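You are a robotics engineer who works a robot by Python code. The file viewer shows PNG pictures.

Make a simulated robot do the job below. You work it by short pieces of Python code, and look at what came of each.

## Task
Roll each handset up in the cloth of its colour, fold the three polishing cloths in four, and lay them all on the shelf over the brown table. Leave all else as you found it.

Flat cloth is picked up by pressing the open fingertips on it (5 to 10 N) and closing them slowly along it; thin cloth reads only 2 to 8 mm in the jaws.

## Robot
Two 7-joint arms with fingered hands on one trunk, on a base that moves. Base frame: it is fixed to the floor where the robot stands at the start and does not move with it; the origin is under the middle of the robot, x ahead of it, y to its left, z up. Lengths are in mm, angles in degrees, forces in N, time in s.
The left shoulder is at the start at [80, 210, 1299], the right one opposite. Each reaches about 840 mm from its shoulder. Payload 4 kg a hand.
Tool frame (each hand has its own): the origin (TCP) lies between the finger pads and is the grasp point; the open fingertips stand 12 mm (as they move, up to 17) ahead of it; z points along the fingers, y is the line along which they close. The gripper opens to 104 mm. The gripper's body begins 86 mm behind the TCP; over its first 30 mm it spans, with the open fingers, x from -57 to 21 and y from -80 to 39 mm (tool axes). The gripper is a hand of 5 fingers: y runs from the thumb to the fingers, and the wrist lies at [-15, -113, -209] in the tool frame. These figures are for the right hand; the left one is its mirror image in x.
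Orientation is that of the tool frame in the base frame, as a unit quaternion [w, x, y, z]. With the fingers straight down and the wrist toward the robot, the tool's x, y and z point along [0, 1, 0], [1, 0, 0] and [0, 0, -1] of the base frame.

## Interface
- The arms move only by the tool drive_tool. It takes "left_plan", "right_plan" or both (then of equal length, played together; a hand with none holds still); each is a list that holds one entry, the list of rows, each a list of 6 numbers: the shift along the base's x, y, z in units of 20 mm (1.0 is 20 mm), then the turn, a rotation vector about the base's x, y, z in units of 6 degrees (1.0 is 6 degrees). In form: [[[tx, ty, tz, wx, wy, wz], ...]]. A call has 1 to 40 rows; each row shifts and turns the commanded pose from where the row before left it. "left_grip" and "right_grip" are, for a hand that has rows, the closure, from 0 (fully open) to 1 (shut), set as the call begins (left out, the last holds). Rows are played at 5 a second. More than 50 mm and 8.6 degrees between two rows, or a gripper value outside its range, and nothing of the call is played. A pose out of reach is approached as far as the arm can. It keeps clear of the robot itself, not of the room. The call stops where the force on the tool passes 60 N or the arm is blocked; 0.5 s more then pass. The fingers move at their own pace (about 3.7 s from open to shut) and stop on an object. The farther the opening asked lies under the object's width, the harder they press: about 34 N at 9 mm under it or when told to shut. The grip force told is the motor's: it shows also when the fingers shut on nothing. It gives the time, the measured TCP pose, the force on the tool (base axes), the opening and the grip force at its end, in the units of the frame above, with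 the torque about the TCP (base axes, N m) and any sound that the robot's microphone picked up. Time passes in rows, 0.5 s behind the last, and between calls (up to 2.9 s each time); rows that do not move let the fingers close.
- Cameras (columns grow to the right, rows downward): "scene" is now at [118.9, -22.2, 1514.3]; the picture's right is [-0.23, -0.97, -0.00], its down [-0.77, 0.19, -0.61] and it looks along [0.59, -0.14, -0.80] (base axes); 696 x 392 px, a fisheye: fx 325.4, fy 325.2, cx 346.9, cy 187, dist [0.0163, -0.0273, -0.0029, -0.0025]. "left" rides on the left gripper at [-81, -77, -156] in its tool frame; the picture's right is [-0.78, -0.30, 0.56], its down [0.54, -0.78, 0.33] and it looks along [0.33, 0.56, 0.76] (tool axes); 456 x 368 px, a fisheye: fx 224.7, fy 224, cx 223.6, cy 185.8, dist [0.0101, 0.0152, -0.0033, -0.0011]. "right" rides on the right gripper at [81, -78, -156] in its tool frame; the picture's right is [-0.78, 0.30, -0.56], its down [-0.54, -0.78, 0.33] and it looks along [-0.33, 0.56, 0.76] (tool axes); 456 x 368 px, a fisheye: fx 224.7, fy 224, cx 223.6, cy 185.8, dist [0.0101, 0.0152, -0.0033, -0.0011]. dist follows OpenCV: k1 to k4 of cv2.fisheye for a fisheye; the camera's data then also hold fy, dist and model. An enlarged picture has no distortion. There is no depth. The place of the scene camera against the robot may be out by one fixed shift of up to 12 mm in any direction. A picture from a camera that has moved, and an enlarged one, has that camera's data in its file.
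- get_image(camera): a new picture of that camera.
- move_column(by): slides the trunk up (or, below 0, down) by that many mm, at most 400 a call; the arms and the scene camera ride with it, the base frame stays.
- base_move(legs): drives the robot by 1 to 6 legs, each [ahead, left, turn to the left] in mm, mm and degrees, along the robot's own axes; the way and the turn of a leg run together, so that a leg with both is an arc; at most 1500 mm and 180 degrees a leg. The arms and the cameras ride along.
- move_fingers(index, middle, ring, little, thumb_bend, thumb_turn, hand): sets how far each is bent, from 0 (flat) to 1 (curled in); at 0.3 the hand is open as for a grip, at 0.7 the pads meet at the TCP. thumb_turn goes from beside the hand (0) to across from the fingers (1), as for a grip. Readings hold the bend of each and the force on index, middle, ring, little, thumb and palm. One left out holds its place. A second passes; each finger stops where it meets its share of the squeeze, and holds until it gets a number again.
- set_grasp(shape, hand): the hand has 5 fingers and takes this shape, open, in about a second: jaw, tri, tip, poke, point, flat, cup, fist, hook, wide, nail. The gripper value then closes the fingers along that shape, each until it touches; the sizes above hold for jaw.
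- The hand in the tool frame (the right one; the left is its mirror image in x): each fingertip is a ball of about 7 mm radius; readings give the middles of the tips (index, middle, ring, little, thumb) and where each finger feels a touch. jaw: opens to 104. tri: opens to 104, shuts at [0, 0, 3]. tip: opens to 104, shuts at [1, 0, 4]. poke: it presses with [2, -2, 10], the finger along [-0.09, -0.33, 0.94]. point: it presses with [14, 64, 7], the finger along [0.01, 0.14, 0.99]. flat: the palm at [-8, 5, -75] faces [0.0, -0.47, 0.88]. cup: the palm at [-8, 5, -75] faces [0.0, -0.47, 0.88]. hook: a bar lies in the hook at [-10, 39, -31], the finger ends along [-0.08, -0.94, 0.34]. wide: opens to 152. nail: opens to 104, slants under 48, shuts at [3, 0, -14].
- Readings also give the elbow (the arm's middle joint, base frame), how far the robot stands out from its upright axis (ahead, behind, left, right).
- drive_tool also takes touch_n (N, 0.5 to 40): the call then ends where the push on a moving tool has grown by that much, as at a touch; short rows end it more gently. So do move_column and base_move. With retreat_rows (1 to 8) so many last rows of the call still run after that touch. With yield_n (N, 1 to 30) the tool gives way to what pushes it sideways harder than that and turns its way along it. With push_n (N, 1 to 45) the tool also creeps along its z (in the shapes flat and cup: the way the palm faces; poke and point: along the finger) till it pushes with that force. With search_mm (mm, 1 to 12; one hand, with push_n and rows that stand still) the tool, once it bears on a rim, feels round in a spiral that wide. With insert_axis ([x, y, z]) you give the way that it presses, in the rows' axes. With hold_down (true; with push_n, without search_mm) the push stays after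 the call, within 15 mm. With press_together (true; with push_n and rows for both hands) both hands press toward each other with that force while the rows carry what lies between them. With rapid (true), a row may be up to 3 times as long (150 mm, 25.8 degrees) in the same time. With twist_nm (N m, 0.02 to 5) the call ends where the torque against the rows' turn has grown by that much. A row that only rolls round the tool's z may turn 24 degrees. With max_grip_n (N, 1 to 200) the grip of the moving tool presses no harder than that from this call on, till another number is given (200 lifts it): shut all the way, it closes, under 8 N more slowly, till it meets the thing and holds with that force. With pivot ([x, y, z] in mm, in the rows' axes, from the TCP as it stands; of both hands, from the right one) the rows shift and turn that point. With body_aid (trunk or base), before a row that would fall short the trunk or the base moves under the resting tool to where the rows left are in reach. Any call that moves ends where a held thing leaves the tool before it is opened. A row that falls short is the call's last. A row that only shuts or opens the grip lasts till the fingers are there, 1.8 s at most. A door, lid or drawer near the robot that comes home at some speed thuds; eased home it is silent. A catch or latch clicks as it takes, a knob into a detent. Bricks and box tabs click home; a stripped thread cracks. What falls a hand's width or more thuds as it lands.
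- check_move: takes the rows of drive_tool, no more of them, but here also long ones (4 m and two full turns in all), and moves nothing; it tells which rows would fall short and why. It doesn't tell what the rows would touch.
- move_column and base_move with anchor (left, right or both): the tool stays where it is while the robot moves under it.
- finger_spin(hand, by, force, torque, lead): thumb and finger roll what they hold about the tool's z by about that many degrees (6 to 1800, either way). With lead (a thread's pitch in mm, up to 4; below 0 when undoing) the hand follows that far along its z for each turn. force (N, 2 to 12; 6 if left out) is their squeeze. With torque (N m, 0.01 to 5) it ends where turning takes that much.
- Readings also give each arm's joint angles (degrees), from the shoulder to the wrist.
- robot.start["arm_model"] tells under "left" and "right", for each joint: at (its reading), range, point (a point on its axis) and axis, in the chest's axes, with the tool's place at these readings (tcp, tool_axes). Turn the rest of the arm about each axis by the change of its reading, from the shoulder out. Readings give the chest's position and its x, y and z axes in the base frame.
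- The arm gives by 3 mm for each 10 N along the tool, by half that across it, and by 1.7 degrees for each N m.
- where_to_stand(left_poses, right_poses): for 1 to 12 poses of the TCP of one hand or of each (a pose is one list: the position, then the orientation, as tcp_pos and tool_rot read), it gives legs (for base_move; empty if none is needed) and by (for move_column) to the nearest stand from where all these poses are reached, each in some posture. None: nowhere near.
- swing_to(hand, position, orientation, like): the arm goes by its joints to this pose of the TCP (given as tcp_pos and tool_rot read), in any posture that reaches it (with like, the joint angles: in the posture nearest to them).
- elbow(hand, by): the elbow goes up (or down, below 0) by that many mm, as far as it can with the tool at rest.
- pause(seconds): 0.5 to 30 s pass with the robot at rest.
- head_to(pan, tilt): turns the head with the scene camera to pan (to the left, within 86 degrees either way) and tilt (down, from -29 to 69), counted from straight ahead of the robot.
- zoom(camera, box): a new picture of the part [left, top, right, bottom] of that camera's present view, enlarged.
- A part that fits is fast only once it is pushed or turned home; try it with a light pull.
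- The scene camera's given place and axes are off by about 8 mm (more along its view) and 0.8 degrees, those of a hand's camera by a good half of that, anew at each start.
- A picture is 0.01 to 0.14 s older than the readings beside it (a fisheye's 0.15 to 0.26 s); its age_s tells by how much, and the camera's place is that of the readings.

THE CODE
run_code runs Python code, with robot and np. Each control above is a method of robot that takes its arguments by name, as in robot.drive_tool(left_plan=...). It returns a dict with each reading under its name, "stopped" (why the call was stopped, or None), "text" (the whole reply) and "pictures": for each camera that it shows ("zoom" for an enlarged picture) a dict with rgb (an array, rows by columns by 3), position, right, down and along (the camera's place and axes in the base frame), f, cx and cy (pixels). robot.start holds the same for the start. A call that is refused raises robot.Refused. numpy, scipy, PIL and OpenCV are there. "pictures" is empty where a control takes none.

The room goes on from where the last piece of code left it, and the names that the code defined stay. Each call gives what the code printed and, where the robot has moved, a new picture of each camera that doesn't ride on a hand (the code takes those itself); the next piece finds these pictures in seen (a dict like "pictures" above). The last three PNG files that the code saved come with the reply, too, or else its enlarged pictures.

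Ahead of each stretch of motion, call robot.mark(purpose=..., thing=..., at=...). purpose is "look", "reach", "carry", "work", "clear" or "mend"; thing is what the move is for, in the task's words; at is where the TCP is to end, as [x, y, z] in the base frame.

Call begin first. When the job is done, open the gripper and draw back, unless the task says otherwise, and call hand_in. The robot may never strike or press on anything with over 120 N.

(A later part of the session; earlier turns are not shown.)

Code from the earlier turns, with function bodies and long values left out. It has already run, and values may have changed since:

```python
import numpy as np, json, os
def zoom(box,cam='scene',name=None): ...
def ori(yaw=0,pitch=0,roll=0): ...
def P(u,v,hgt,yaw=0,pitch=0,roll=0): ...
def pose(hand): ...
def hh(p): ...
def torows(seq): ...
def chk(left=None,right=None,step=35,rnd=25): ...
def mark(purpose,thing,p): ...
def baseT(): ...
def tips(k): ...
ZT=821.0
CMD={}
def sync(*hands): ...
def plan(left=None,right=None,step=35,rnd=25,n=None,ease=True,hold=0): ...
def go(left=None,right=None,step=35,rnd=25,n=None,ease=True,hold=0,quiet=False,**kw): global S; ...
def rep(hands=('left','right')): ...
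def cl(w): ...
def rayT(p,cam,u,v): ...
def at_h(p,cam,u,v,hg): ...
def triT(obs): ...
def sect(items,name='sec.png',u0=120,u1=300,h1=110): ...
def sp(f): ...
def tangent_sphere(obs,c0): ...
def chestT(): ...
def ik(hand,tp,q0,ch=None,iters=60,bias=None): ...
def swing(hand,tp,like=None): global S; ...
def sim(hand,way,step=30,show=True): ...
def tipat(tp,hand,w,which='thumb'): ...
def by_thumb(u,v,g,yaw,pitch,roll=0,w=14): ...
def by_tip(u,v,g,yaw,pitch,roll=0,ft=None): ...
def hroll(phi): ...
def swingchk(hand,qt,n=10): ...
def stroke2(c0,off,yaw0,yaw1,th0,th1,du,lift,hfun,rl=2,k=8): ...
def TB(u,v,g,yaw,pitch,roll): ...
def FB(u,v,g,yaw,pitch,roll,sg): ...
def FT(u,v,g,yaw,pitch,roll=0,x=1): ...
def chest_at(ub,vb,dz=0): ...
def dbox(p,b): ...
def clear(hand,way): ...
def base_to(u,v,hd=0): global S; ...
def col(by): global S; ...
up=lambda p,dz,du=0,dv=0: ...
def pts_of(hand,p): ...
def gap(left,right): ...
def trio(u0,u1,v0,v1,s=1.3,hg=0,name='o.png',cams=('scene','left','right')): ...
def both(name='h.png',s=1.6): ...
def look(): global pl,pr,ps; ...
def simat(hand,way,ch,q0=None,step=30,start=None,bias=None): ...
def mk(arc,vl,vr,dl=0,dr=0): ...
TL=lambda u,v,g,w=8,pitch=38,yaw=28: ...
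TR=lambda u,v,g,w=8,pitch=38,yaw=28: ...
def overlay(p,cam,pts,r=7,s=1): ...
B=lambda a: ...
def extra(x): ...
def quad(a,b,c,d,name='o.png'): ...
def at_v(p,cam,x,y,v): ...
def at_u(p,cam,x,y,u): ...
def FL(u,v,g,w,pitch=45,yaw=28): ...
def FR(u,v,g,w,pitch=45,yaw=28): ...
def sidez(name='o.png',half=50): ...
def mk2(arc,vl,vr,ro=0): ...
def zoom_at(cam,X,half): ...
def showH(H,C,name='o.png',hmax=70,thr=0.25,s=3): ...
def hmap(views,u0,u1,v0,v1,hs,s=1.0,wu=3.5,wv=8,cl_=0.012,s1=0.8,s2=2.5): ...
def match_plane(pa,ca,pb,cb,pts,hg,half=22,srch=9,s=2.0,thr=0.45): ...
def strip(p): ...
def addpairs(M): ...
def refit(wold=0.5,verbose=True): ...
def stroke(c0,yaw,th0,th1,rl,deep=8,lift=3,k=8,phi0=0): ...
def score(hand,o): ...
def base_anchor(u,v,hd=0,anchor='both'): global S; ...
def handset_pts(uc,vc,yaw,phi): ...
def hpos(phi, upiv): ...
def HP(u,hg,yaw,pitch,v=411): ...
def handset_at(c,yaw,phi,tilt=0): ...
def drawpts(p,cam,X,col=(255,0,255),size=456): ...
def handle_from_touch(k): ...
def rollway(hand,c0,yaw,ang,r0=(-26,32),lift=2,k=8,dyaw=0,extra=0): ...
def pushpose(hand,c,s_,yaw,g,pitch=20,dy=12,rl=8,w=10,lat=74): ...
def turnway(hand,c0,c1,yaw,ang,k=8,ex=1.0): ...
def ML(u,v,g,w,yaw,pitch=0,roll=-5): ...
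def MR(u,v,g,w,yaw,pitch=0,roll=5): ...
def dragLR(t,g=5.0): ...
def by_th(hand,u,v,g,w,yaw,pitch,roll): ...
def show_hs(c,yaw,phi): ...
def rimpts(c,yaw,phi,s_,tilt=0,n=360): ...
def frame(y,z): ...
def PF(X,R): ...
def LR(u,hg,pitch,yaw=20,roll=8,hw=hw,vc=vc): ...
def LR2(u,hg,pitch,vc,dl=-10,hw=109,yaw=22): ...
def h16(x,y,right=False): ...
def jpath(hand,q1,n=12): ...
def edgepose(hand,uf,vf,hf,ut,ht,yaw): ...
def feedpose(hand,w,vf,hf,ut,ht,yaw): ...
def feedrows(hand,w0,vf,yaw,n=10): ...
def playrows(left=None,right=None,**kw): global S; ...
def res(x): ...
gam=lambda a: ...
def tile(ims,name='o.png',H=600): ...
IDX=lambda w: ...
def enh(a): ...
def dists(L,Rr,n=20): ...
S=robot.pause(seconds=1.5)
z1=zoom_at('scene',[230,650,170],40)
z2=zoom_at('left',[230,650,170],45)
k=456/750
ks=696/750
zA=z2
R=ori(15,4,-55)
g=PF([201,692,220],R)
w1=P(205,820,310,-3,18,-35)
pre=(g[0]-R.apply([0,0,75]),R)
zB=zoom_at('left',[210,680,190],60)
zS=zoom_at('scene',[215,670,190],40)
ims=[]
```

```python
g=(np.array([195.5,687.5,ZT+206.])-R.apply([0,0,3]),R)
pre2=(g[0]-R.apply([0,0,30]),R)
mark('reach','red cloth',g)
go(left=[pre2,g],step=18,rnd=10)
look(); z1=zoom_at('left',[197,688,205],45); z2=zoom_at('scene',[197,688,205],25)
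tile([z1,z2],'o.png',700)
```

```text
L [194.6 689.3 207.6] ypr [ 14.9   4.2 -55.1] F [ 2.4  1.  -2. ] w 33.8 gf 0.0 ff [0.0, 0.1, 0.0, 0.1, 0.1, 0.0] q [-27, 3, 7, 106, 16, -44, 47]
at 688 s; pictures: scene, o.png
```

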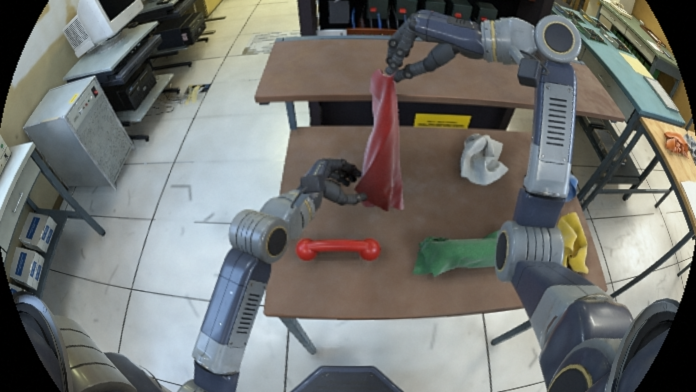

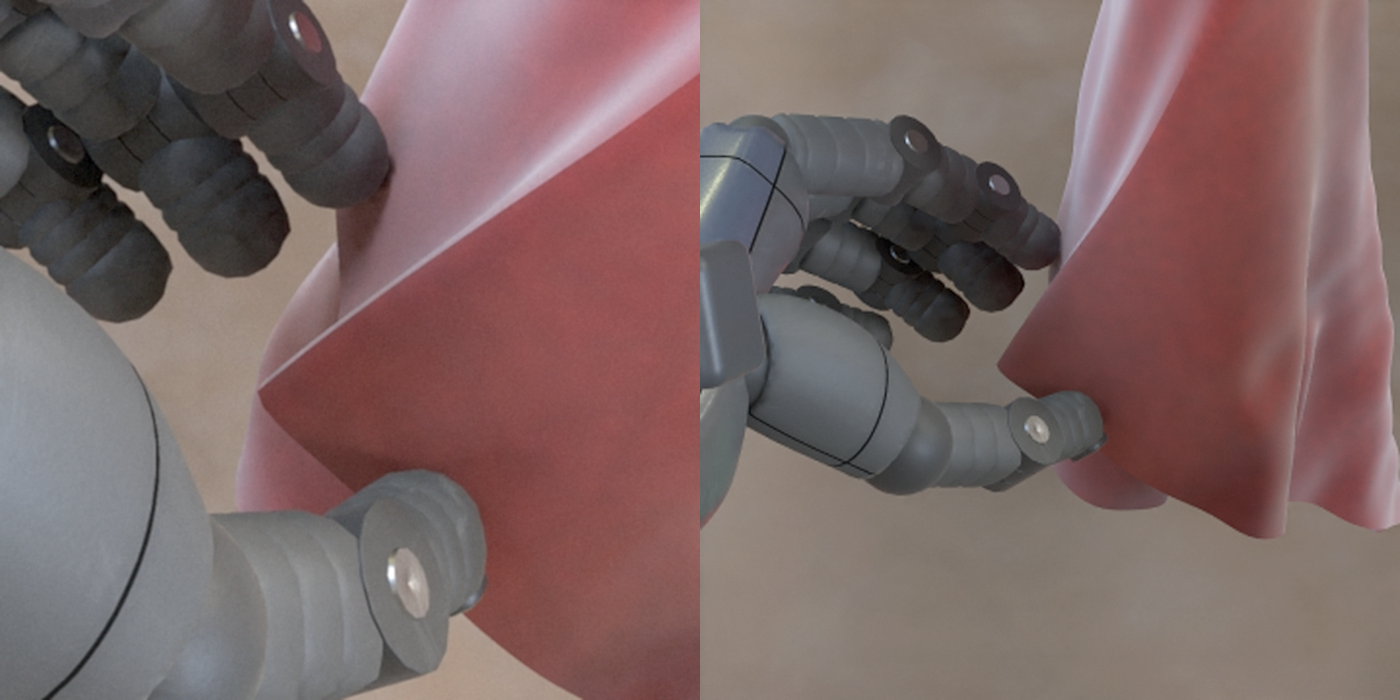

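```python
mark('work','red cloth',g)
go(left=[up(g,1)],n=1,ease=False,hold=8,left_grip=1,max_grip_n=14)
print(np.linalg.norm(pose('left')[0]-pose('right')[0]))
L=[P(205,780,265,0,18,-35),P(215,848,350,-20,33,-10)]; Rr=[P(215,632,420,60,36,6)]
dists(L,Rr); print(score('left',sim('left',L)),score('right',sim('right',Rr)))
```

```text
L [194.9 689.2 208.1] ypr [ 14.9   4.2 -55.1] F [ 2.4  0.8 -1.6] w 0.0 gf 14.0 ff [0.0, 0.1, 0.0, 0.0, 0.0, 0.0] q [-27, 3, 7, 106, 15, -44, 47]
240.73306794040585
dist [240, 237, 233, 228, 225, 222, 221, 219, 219, 218, 218, 216, 215, 214, 215, 216, 217, 220, 223, 225, 227]
end [ -4.  24.  15. 119.  34. -81. -18.   0.] min [-27.   3.   7. 105.  15. -81. -18.   0.] max [ -4.  24.  15. 119.  34. -45.  48.   0.] elbow [-123.2  912.5  211.4]
end [ 17.  47.  -7.  95.  73. -91. -31.   0.] min [ 15.  47.  -7.  84.  73. -93. -35.   0.] max [ 17.  55.  -7.  95.  77. -91. -31.   0.] elbow [-31.  441.5 273.6]
(28, 9, 0) (22, 11, 0)
at 691 s; pictures: scene
```

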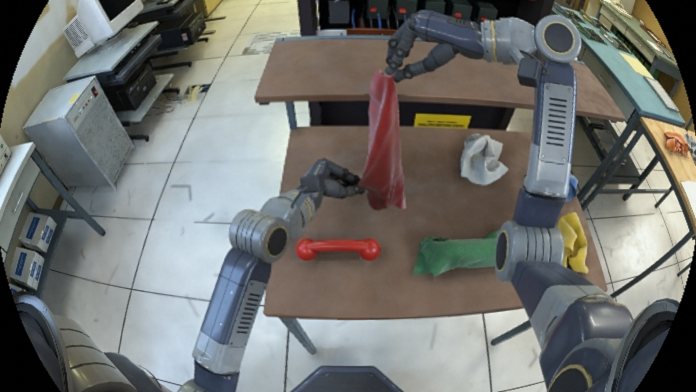

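```python
mark('work','red cloth',L[-1])
go(left=L,right=Rr,step=32)
look(); both()
```

```text
L [214.8 847.8 350.2] ypr [-20.2  33.  -10. ] F [ 0.1 -1.4 -1.5] w 0.0 gf 13.9 ff [0.0, 0.1, 0.1, 0.1, 0.0, 0.0] q [-5, 24, 16, 119, 34, -82, -18]
R [215.1 632.6 420.4] ypr [59.7 36.   6.5] F [ 1.8 -1.8  0.5] w 0.0 gf 15.8 ff [0.1, 0.1, 0.0, 0.0, 0.1, 0.1] q [17, 47, -7, 96, 73, -92, -30]
at 694 s; pictures: scene, h.png
```

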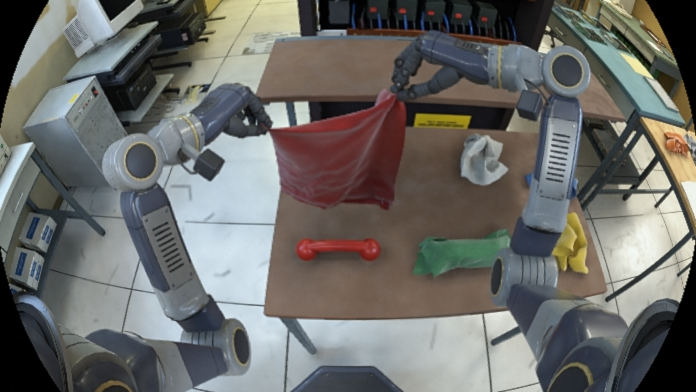

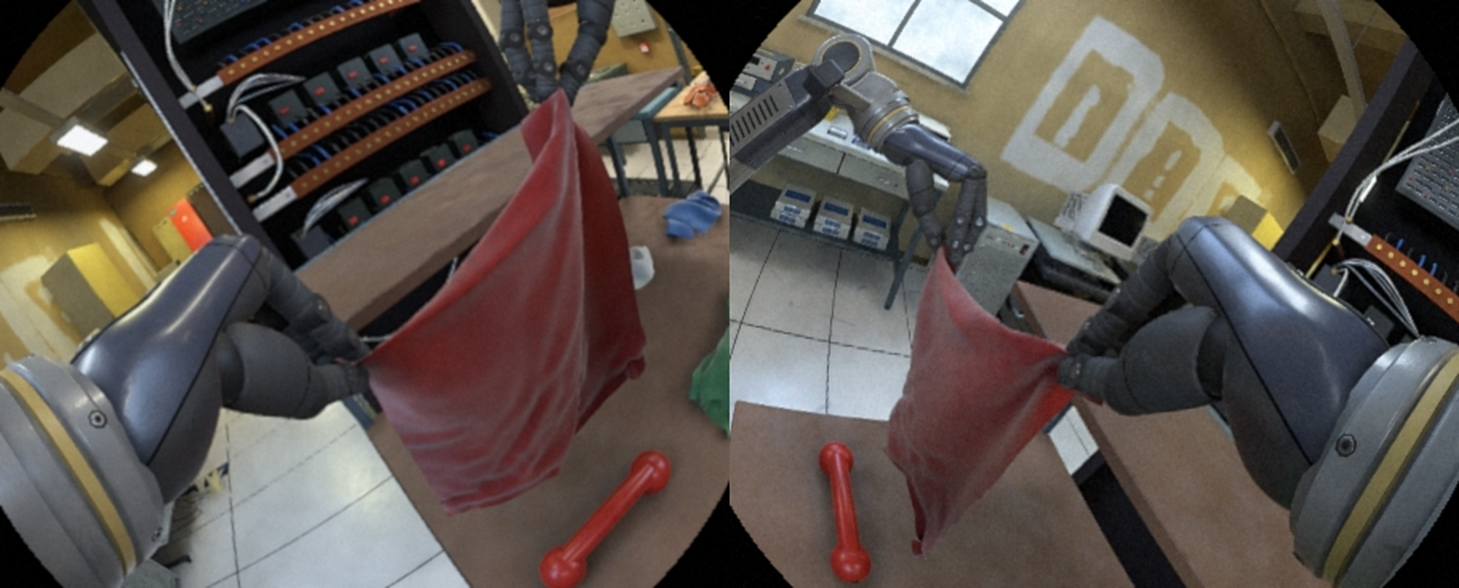

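```python
look()
z1=zoom([265,80,425,240],'scene'); z2=zoom([230,150,440,360],'left'); z3=zoom([60,190,238,368],'right')
tile([z1,z2],'o.png',750); tile([z3],'h.png',750)
```

```text
at 697 s; pictures: o.png, h.png
```

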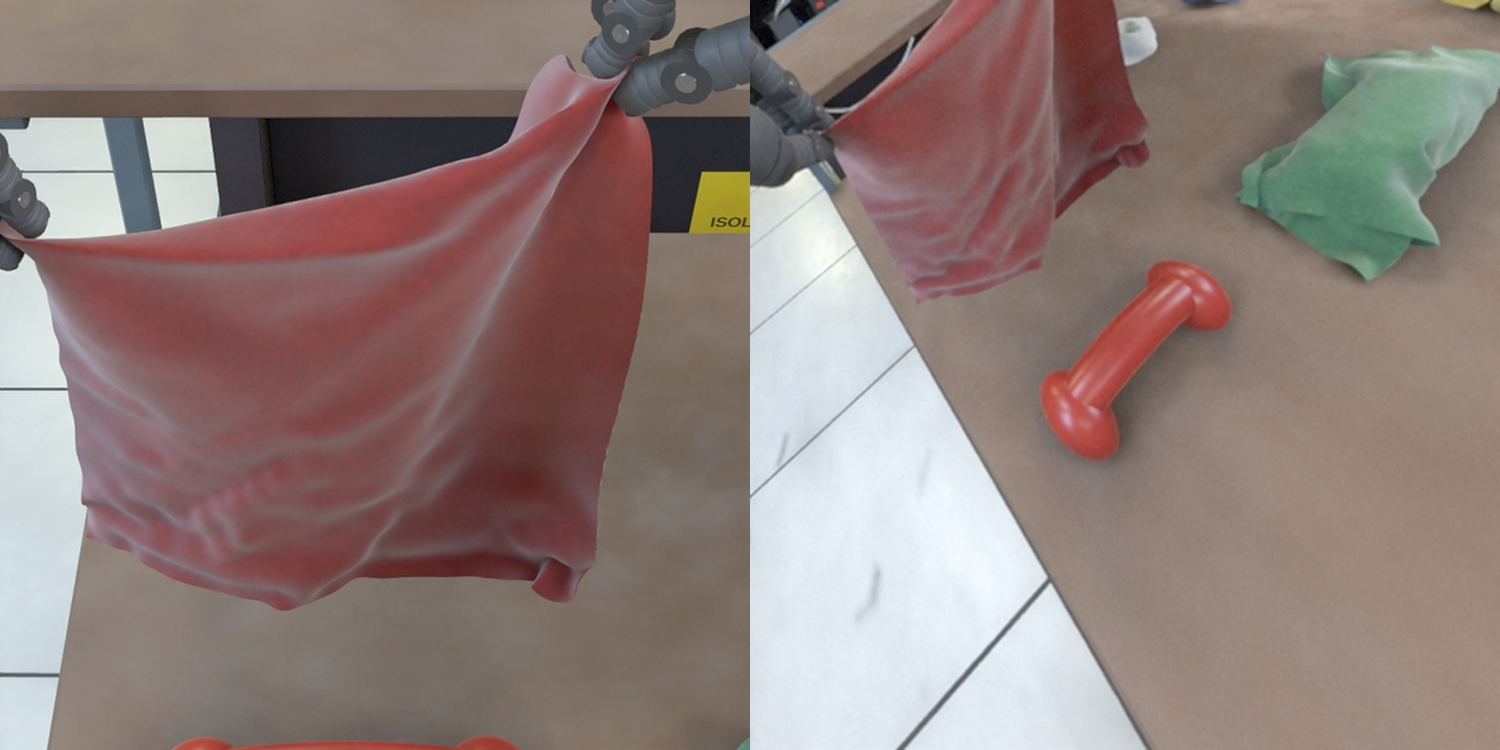

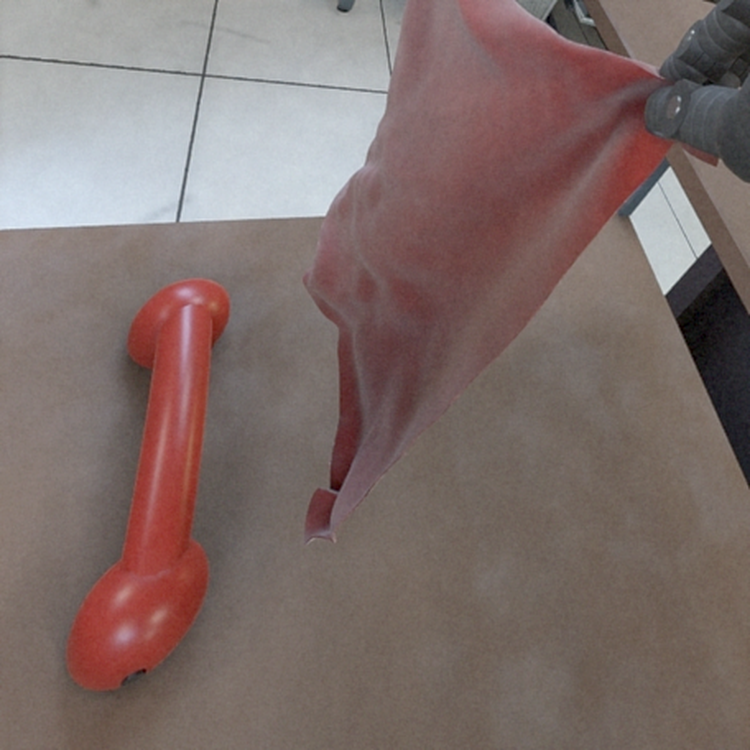

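```python
print('LL',triT([(z1,'scene',88*ks,537*ks),(z2,'left',168*k,302*k)]))
print('mid',triT([(z1,'scene',285*ks,608*ks),(z2,'left',291*k,268*k),(z3,'right',305*k,280*k)]))
print('LR',triT([(z1,'scene',572*ks,600*ks),(z2,'left',393*k,165*k),(z3,'right',308*k,542*k)]))
z4=zoom([365,185,415,220],'scene'); z5=zoom([270,175,340,215],'scene')
tile([z4,z5],'o.png',500)
```

```text
LL (array([243.5, 864.7, 117.8]), array([0.3, 0.3]))
mid (array([194.7, 762.2, 125.3]), array([2.5, 1. , 1.8]))
LR (array([194.3, 629. , 133.7]), array([3.1, 1.7, 2.1]))
at 697 s; pictures: o.png
```

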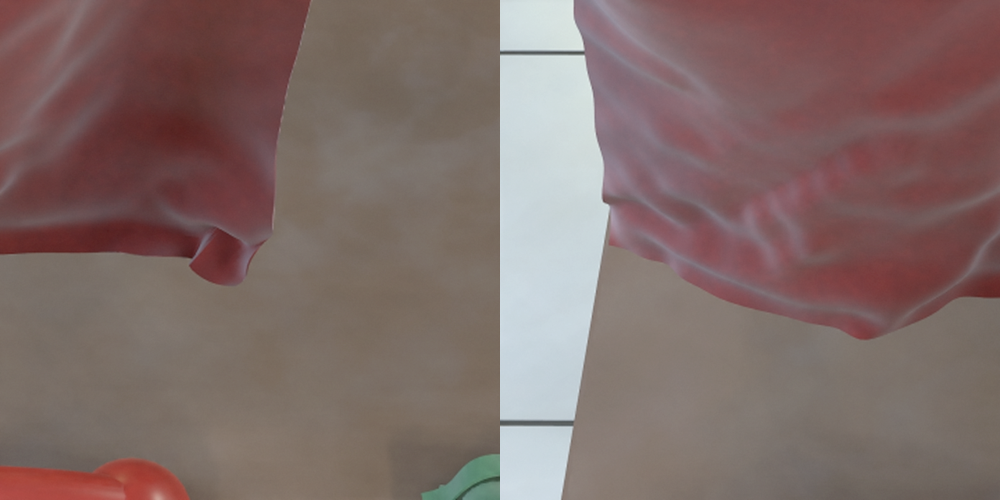

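```python
sync()
vl,vr=844,627
Rr=[P(155,vr,380,52,32,7),P(111,vr,362,48,28,8),P(109,vr,303,46,25,8)]
L=[P(145,vl,326,-24,30,-10),P(99,vl,308,-25,26,-9),P(97,vl,249,-25,24,-8)]
R2=[P(u,vr,h_,y,p,8) for u,h_,y,p in [(135,286,45,24),(155,268,44,23),(174,236,43,22),(189,167,42,20),(254,146,40,20),(328,103,38,20),(345,84,38,19),(335,45,38,17),(317,22,38,15)]]
L2=[P(u,vl,h_,-y,p,-8) for u,h_,y,p in [(128,233,25,23),(152,215,25,22),(169,187,25,21),(180,136,24,20),(227,120,23,20),(281,89,22,20),(294,75,22,19),(287,43,22,17),(274,22,22,15)]]
dists(L,Rr)
for k_,w_ in (('left',L+L2),('right',Rr+R2)):
    o=sim(k_,w_); print(score(k_,o)); clear(k_,w_)
gap(L+L2,Rr+R2)
```

```text
dist [226, 226, 225, 225, 224, 224, 224, 224, 224, 223, 223, 223, 223, 223, 223, 223, 223, 223, 223, 223, 223]
end [ -7.  17.  14.  67.  37. -46. -46.   0.] min [ -8.  -5.  14.  67.  33. -89. -46.   0.] max [ -4.  24.  18. 136.  40. -46. -18.   0.] elbow [-158.8  910.7  201.6]
(11, 8, 0)
left clear (shelf, table): {'wrist': (152, 140), 'cam': (184, 138), 'neck': (133, 108), 'back': (95, 67), 'fing': (106, 41)}
end [  9.  33. -15.  46.  57. -47. -59.   0.] min [  9.  13. -15.  46.  47. -97. -59.   0.] max [ 22.  47.  -7. 124.  73. -47. -19.   0.] elbow [-81.5 477.2 232.3]
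(18, 9, 0)
right clear (shelf, table): {'wrist': (64, 136), 'cam': (132, 138), 'neck': (74, 108), 'back': (70, 67), 'fing': (102, 41)}
hand gap min 172 at 16 end 175
at 697 s; pictures: none, as the robot has not moved
```

```python
mark('work','red cloth',Rr[-1])
go(left=L,right=Rr,step=22)
look(); both()
```

```text
L [ 97.5 843.8 248.6] ypr [-25.1  24.1  -8.1] F [-0.2 -1.  -1.1] w 0.0 gf 13.6 ff [0.0, 0.1, 0.0, 0.1, 0.0, 0.0] q [-4, -7, 16, 132, 41, -76, -26]
R [109.3 626.5 303. ] ypr [46.  25.2  7.5] F [0.9 0.2 0.4] w 0.0 gf 16.1 ff [0.0, 0.0, 0.0, 0.0, 0.1, 0.1] q [21, 15, -11, 125, 54, -93, -26]
at 699 s; pictures: scene, h.png
```

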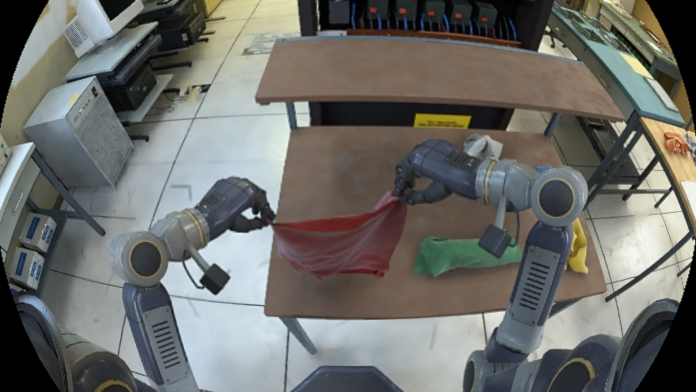

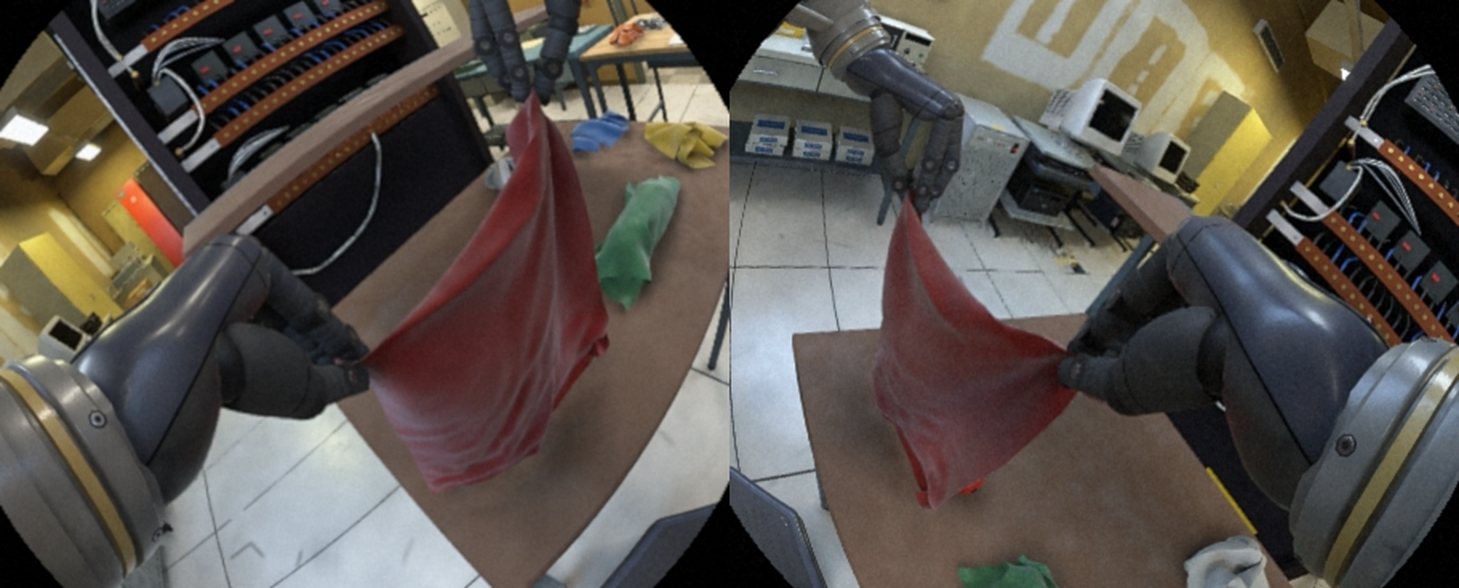

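```python
look()
z1=zoom([262,170,422,330],'scene'); z2=zoom([225,140,405,320],'left'); z3=zoom([60,190,238,368],'right')
tile([z1,z2],'o.png',750); tile([z3],'h.png',750)
```

```text
at 701 s; pictures: o.png, h.png
```

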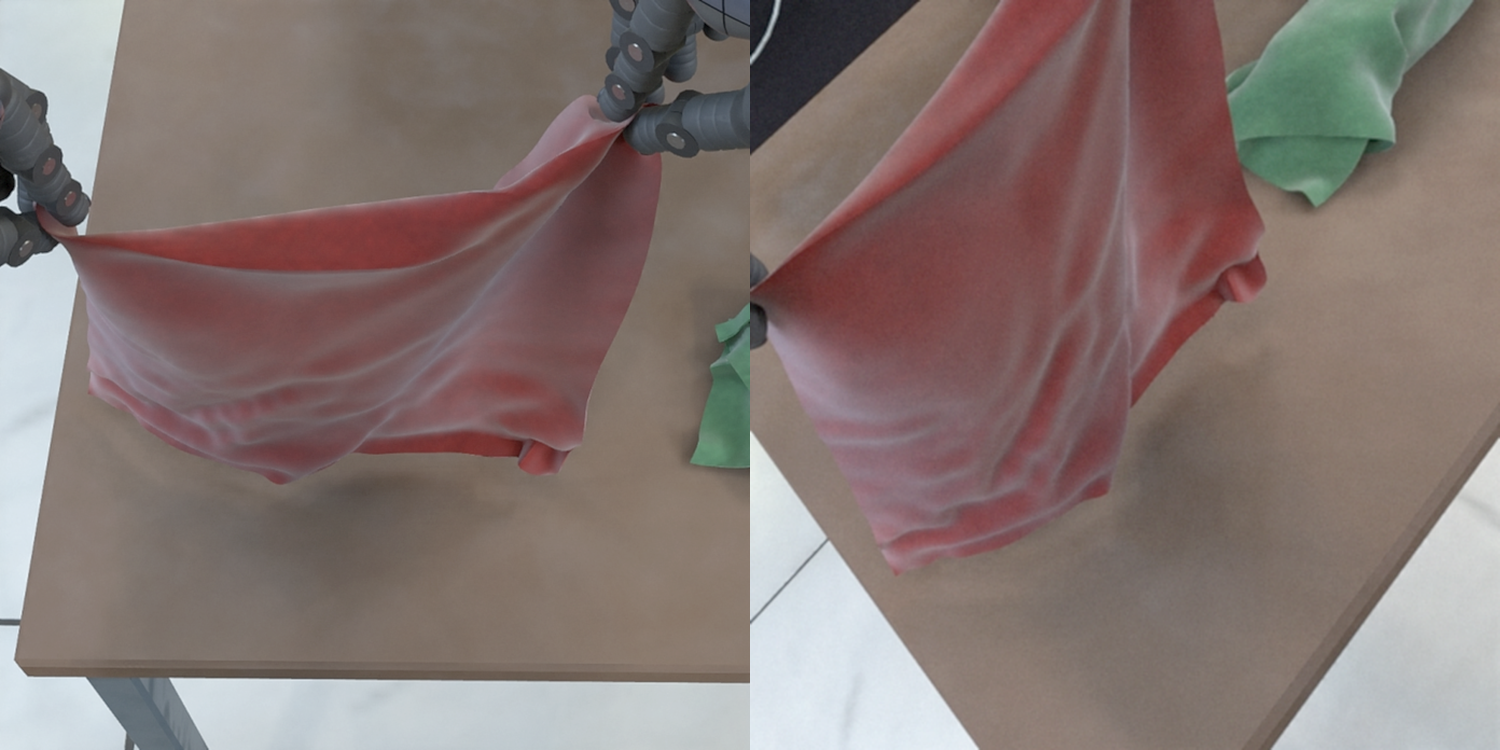

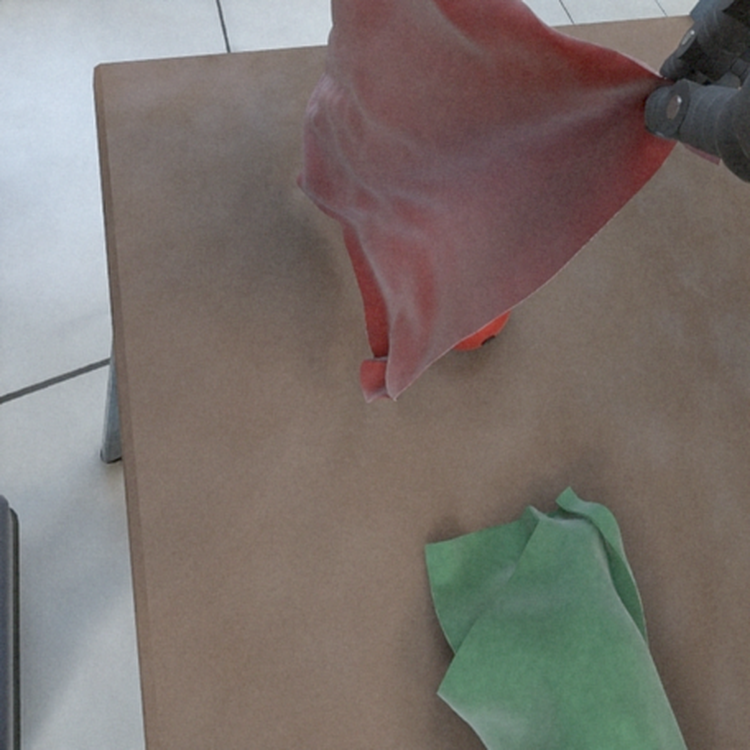

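```python
print('LL',triT([(z1,'scene',90*ks,393*ks),(z2,'left',146*k,575*k)]))
print('mid',triT([(z1,'scene',283*ks,484*ks),(z2,'left',357*k,490*k),(z3,'right',297*k,182*k)]))
print('LR',triT([(z1,'scene',583*ks,443*ks),(z2,'left',514*k,232*k),(z3,'right',395*k,399*k)]))
print('LRb',triT([(z1,'scene',558*ks,473*ks),(z2,'left',516*k,282*k),(z3,'right',369*k,403*k)]))
```

```text
LL (array([131.6, 879.8,  11. ]), array([1.2, 1.2]))
mid (array([ 79.5, 773.7,  18.4]), array([2.1, 0.2, 2.1]))
LR (array([ 87.7, 625.1,  52.4]), array([3.1, 0.6, 2.5]))
LRb (array([ 84.5, 634.5,  23. ]), array([2.7, 0.5, 2.2]))
at 701 s; pictures: none, as the robot has not moved
```

```python
vl,vr=827,610
R2=[P(112,vr+3,300,46,25,8)]+[P(u,vr,h_,y,p,8) for u,h_,y,p in [(135,286,45,24),(155,268,44,23),(174,236,43,22),(189,167,42,20)]]
L2=[P(102,vl+3,247,-25,24,-8)]+[P(u,vl,h_,-y,p,-8) for u,h_,y,p in [(128,233,25,23),(152,215,25,22),(169,187,25,21),(182,125,24,20)]]
mark('work','red cloth',R2[-1])
go(left=L2,right=R2,step=16,rnd=12)
look(); both()
```

```text
L [181.7 826.8 124.1] ypr [-23.9  20.1  -8. ] F [ 0.5  0.  -1.4] w 0.0 gf 13.6 ff [0.0, 0.0, 0.0, 0.1, 0.0, 0.0] q [-8, -1, 11, 103, 36, -56, -33]
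R [189.  610.  166.3] ypr [41.9 20.1  7.8] F [ 1.  -2.8  3.7] w 0.0 gf 15.4 ff [0.0, 0.0, 0.1, 0.1, 0.1, 0.0] q [19, 12, -12, 99, 48, -75, -44]
at 704 s; pictures: scene, h.png
```

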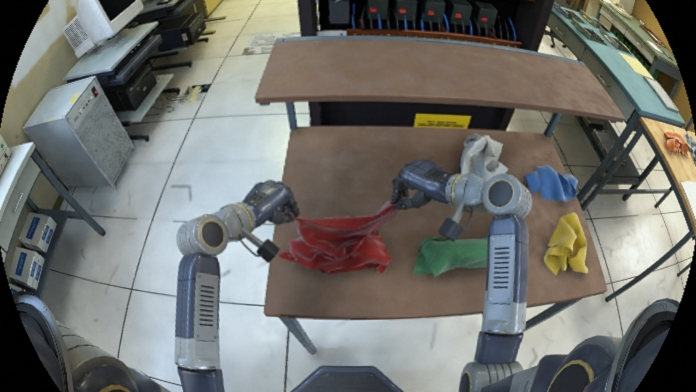

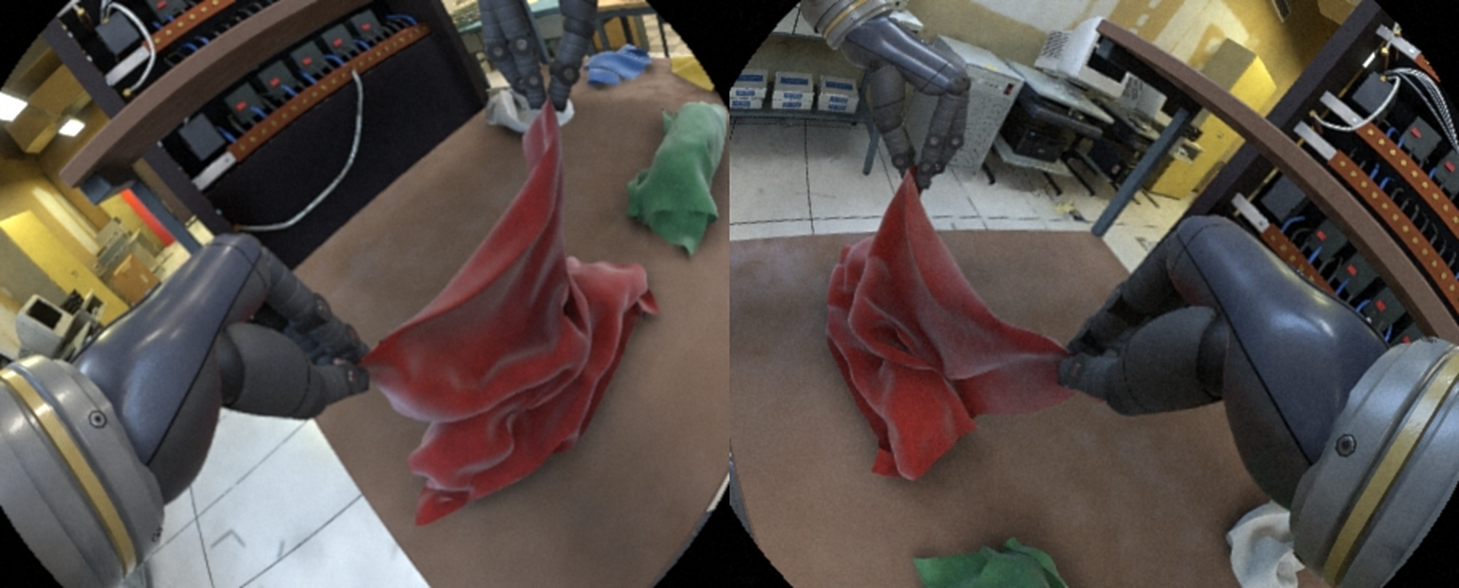

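```python
R2=[P(u,vr-2,h_,y,p,8) for u,h_,y,p in [(254,140,40,20),(318,100,38,20)]]
L2=[P(u,vl+2,h_,-y,p,-8) for u,h_,y,p in [(227,112,23,20),(272,86,22,20)]]
mark('work','red cloth',R2[-1])
go(left=L2,right=R2,step=16,rnd=12)
look(); both(); trio(40,380,560,903,s=1.4,hg=25)
```

```text
L [272.4 828.7  85.5] ypr [-21.9  19.8  -8.1] F [-0.2 -0.4 -1.2] w 0.0 gf 14.0 ff [0.1, 0.1, 0.0, 0.0, 0.0, 0.0] q [-7, 14, 11, 80, 36, -49, -38]
R [317.8 607.2  98.9] ypr [38.2 19.9  7.6] F [-1.2 -0.3  1.1] w 0.0 gf 15.7 ff [0.1, 0.0, 0.0, 0.0, 0.0, 0.1] q [12, 30, -12, 62, 54, -56, -53]
at 707 s; pictures: scene, h.png, o.png
```

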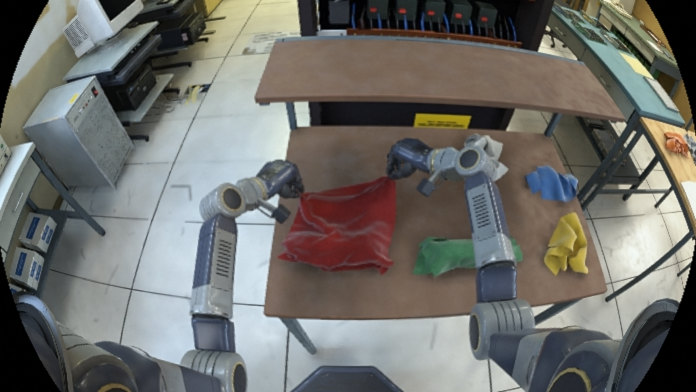

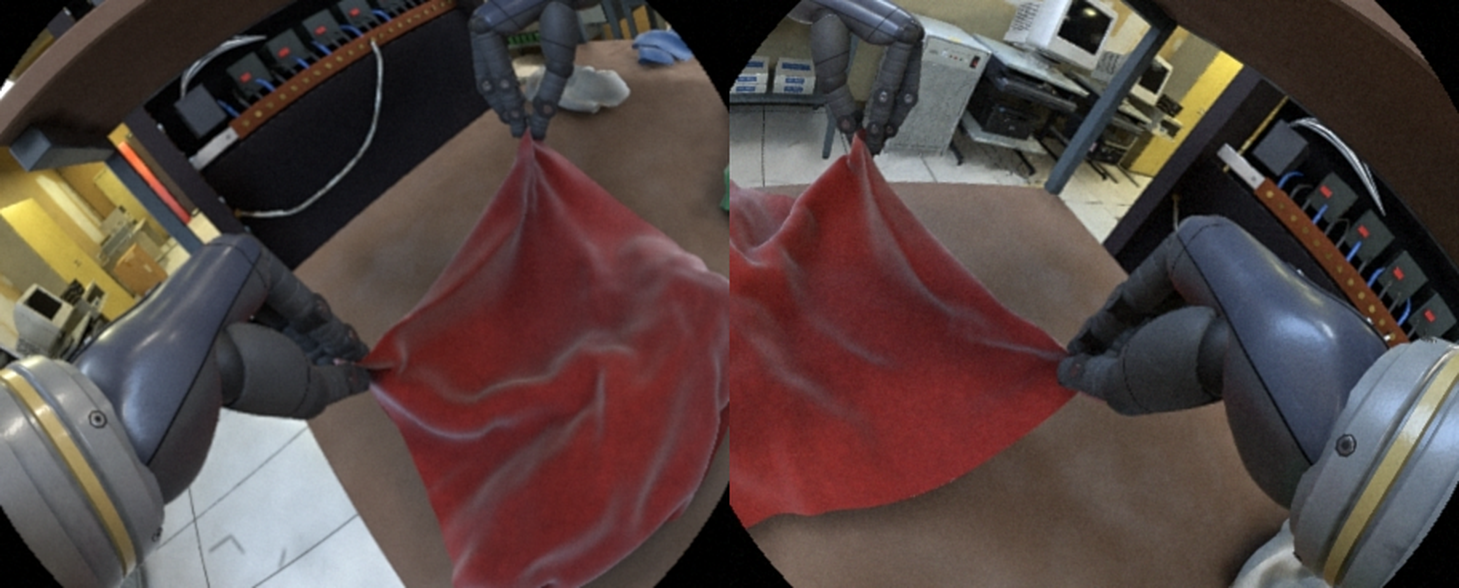

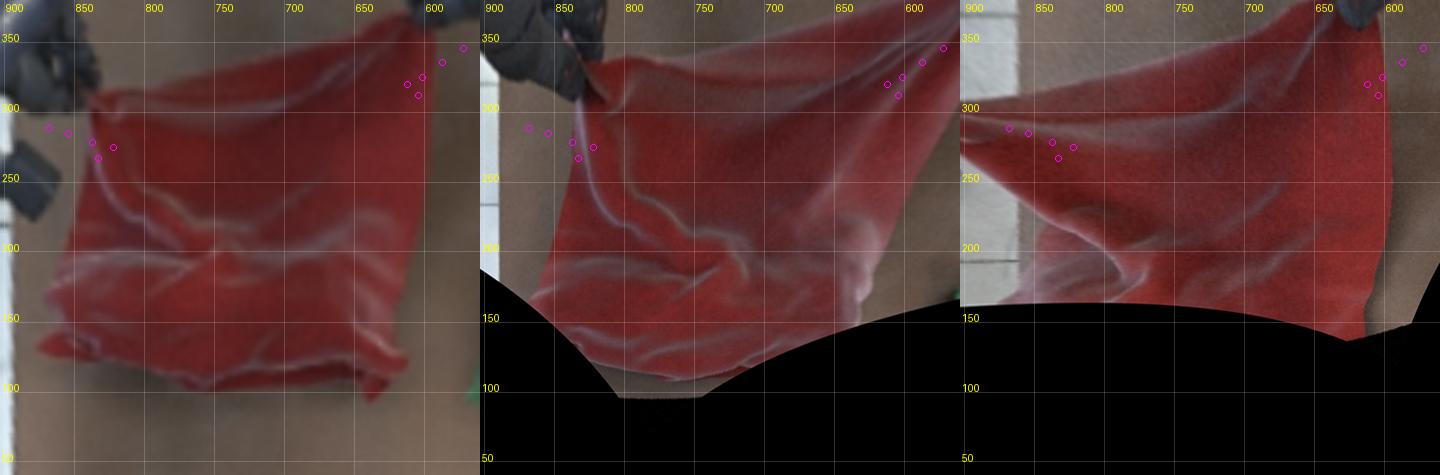

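```python
z1=zoom([270,165,410,285],'scene'); tile([z1],'o.png',800)
```

```text
at 707 s; pictures: o.png
```

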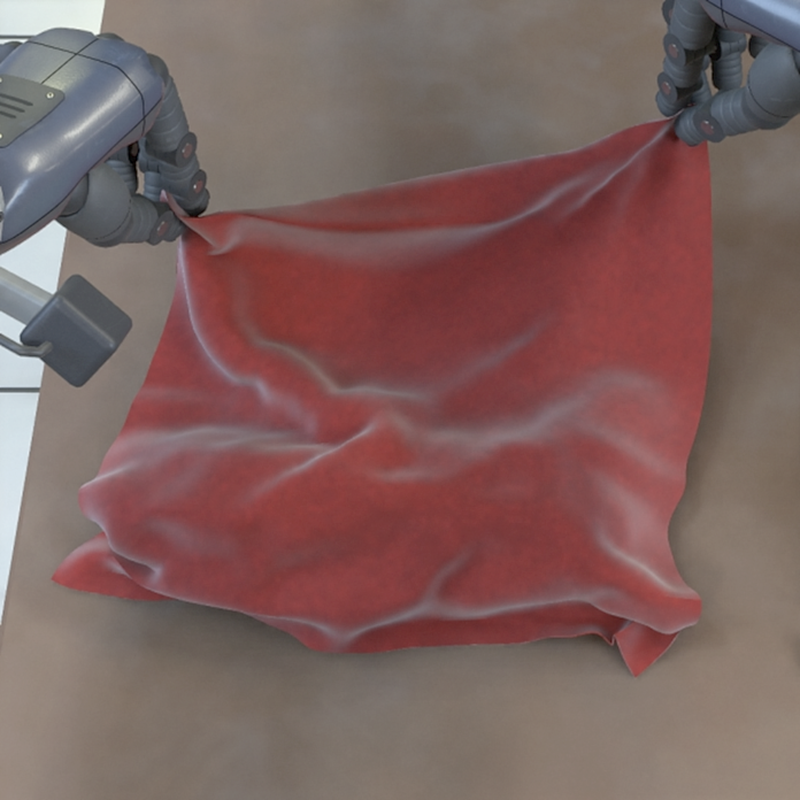

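```python
R2=[P(u,606,h_,y,p,8) for u,h_,y,p in [(330,78,38,19),(324,45,38,17),(309,22,38,15)]]
L2=[P(u,832,h_,-y,p,-8) for u,h_,y,p in [(295,70,22,19),(296,42,22,17),(285,22,22,15)]]
mark('work','red cloth',R2[-1])
go(left=L2,right=R2,step=14,rnd=12)
mark('clear','red cloth',up(R2[-1],80))
go(left=[up(L2[-1],2,du=4)],right=[up(R2[-1],2,du=4)],n=2,hold=4,left_grip=1-34/104,right_grip=1-34/104,quiet=True)
go(left=[up(L2[-1],45,du=6,dv=6)],right=[up(R2[-1],45,du=6,dv=-6)],step=18)
look(); both()
```

```text
L [285.2 831.8  21.2] ypr [-22.   14.9  -8.2] F [ 0.6 -0.8 -1.1] w 0.0 gf 14.3 ff [0.0, 0.1, 0.0, 0.0, 0.0, 0.0] q [-6, 19, 11, 65, 36, -44, -44]
R [308.4 605.4  21.2] ypr [38.1 14.8  7.7] F [ 0.6 -2.   2.6] w 0.0 gf 16.3 ff [0.0, 0.0, 0.0, 0.1, 0.0, 0.0] q [11, 30, -12, 50, 55, -50, -60]
L [291.2 838.3  66.7] ypr [-21.9  14.9  -8.2] F [-0.1 -0.6 -1.9] w 35.0 gf 0.0 ff [0.0, 0.0, 0.0, 0.1, 0.0, 0.1] q [-5, 20, 11, 72, 32, -51, -38]
R [314.5 599.6  66.1] ypr [38.2 14.8  7.6] F [ 0.7 -2.1  0.1] w 33.4 gf 0.0 ff [0.0, 0.1, 0.0, 0.0, 0.0, 0.1] q [13, 32, -15, 57, 52, -55, -52]
at 711 s; pictures: scene, h.png
```

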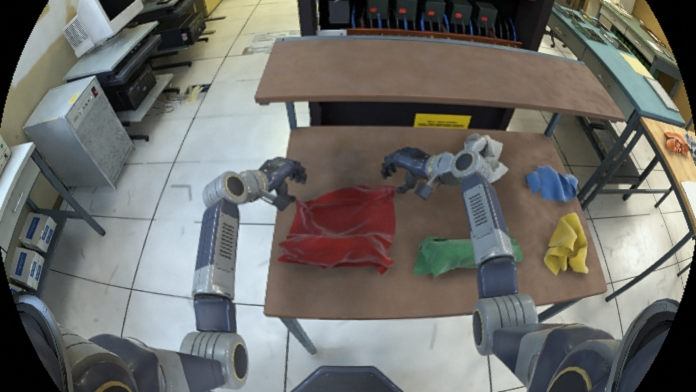

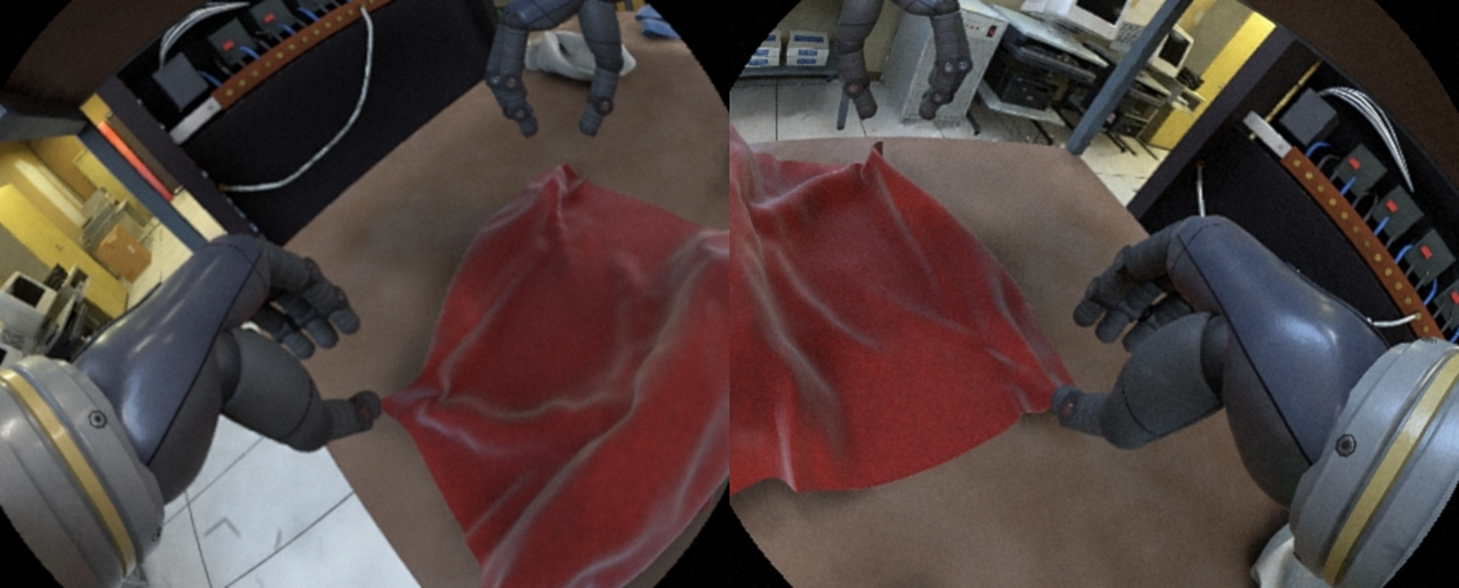

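```python
ch=chest_at(-435,711)
Lw=[P(152,733,110,0,8,0),P(152,733,35,0,8,0),P(110,733,165,0,8,0),P(15,733,268,0,8,0),P(38,733,240,0,8,0),P(80,733,185,0,8,0),P(130,733,120,0,8,0),P(170,733,80,0,8,0),P(200,733,45,0,8,0)]
st=P(278-126,733,120,0,8,0)
q0=ik('left',P(278,733,120,0,8,0),S['left_joint angles'])[0]; print(q0.round())
o=simat('left',Lw,ch,q0=q0,start=st); print(score('left',o)); print(o[::3,:8].round().astype(int))
print(S['stands out'] if 'stands out' in S else [k for k in S.keys()])
```

```text
[-30.  27.   6.  77. -22. -63.  26.]
(16, 8, 0)
[[-30  27   7  77 -21 -63  26   0]
 [-30  25   7  67 -24 -51  31   0]
 [-32  23   6  81 -22 -63  28   0]
 [-34  24   5  96 -22 -79  24   0]
 [-38  24   3 111 -25 -95  23   0]
 [-37  23   4 106 -24 -89  24   0]
 [-33  22   6  91 -22 -73  26   0]
 [-29  27   7  71 -22 -57  27   0]
 [-27  34   7  54 -24 -46  30   0]]
[680.0, 270.0, 280.0, 310.0]
at 711 s; pictures: none, as the robot has not moved
```

```python
L=[P(280,790,110,-10,10,-4),P(278,733,120,0,8,0)]; Rr=[P(295,545,130,36,20,5)]
gap(L,Rr); print(score('left',sim('left',L)),score('right',sim('right',Rr)))
mark('reach','red handset',P(152,733,120))
go(left=L,right=Rr,step=25)
base_to(-435,711,0)
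S=robot.set_grasp(shape='tri',hand='left'); sync()
rep(); print(S['left_fingertips'])
look(); both(); trio(60,380,560,903,s=1.4,hg=40,cams=('scene','left','right'))
```

```text
hand gap min 84 at 30 end 84
end [-30.  27.   5.  77. -21. -63.  26.   0.] min [-30.  20.   5.  72. -21. -63. -38.   0.] max [ -5.  27.  11.  82.  32. -51.  26.   0.] elbow [-124.4  864.1  217.5]
end [ 22.  27. -13.  73.  52. -63. -52.   0.] min [ 13.  27. -15.  56.  52. -63. -53.   0.] max [ 22.  32. -13.  73.  53. -55. -52.   0.] elbow [-118.5  457.2  216.9]
(52, 16, 0) (52, 6, 0)
L [278.4 732.1 119.9] ypr [0.2 8.1 0.3] F [ 0.2 -0.4 -0.8] w 35.0 gf 0.0 ff [0.1, 0.0, 0.0, 0.1, 0.0, 0.1] q [-31, 27, 7, 78, -22, -63, 26]
R [294.9 544.3 129.1] ypr [35.8 20.1  5. ] F [-0.5  0.1 -1.3] w 33.4 gf 0.1 ff [0.1, 0.2, 0.0, 0.0, 0.0, 0.0] q [21, 26, -12, 74, 51, -63, -51]
base None [-434.9  712.6    0.1] None
L [152.3 731.5 119.9] ypr [0.1 8.1 0.3] F [ 0.  -0.2 -1. ] w 103.0 gf 0.0 ff [0.1, 0.1, 0.0, 0.1, 0.1, 0.0] q [-31, 27, 7, 78, -22, -63, 26]
R [168.8 543.2 129.2] ypr [35.8 20.1  5. ] F [1.3 0.3 0.5] w 33.4 gf 0.0 ff [0.0, 0.1, 0.0, 0.1, 0.1, 0.1] q [21, 26, -12, 74, 51, -64, -51]
[[-8.4, 57.2, 4.4], [9.4, 58.7, 3.9], [24.6, -6.5, -52.8], [37.9, -8.8, -57.2], [-0.1, -59.3, 2.6]]
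at 716 s; pictures: scene, h.png, o.png
```

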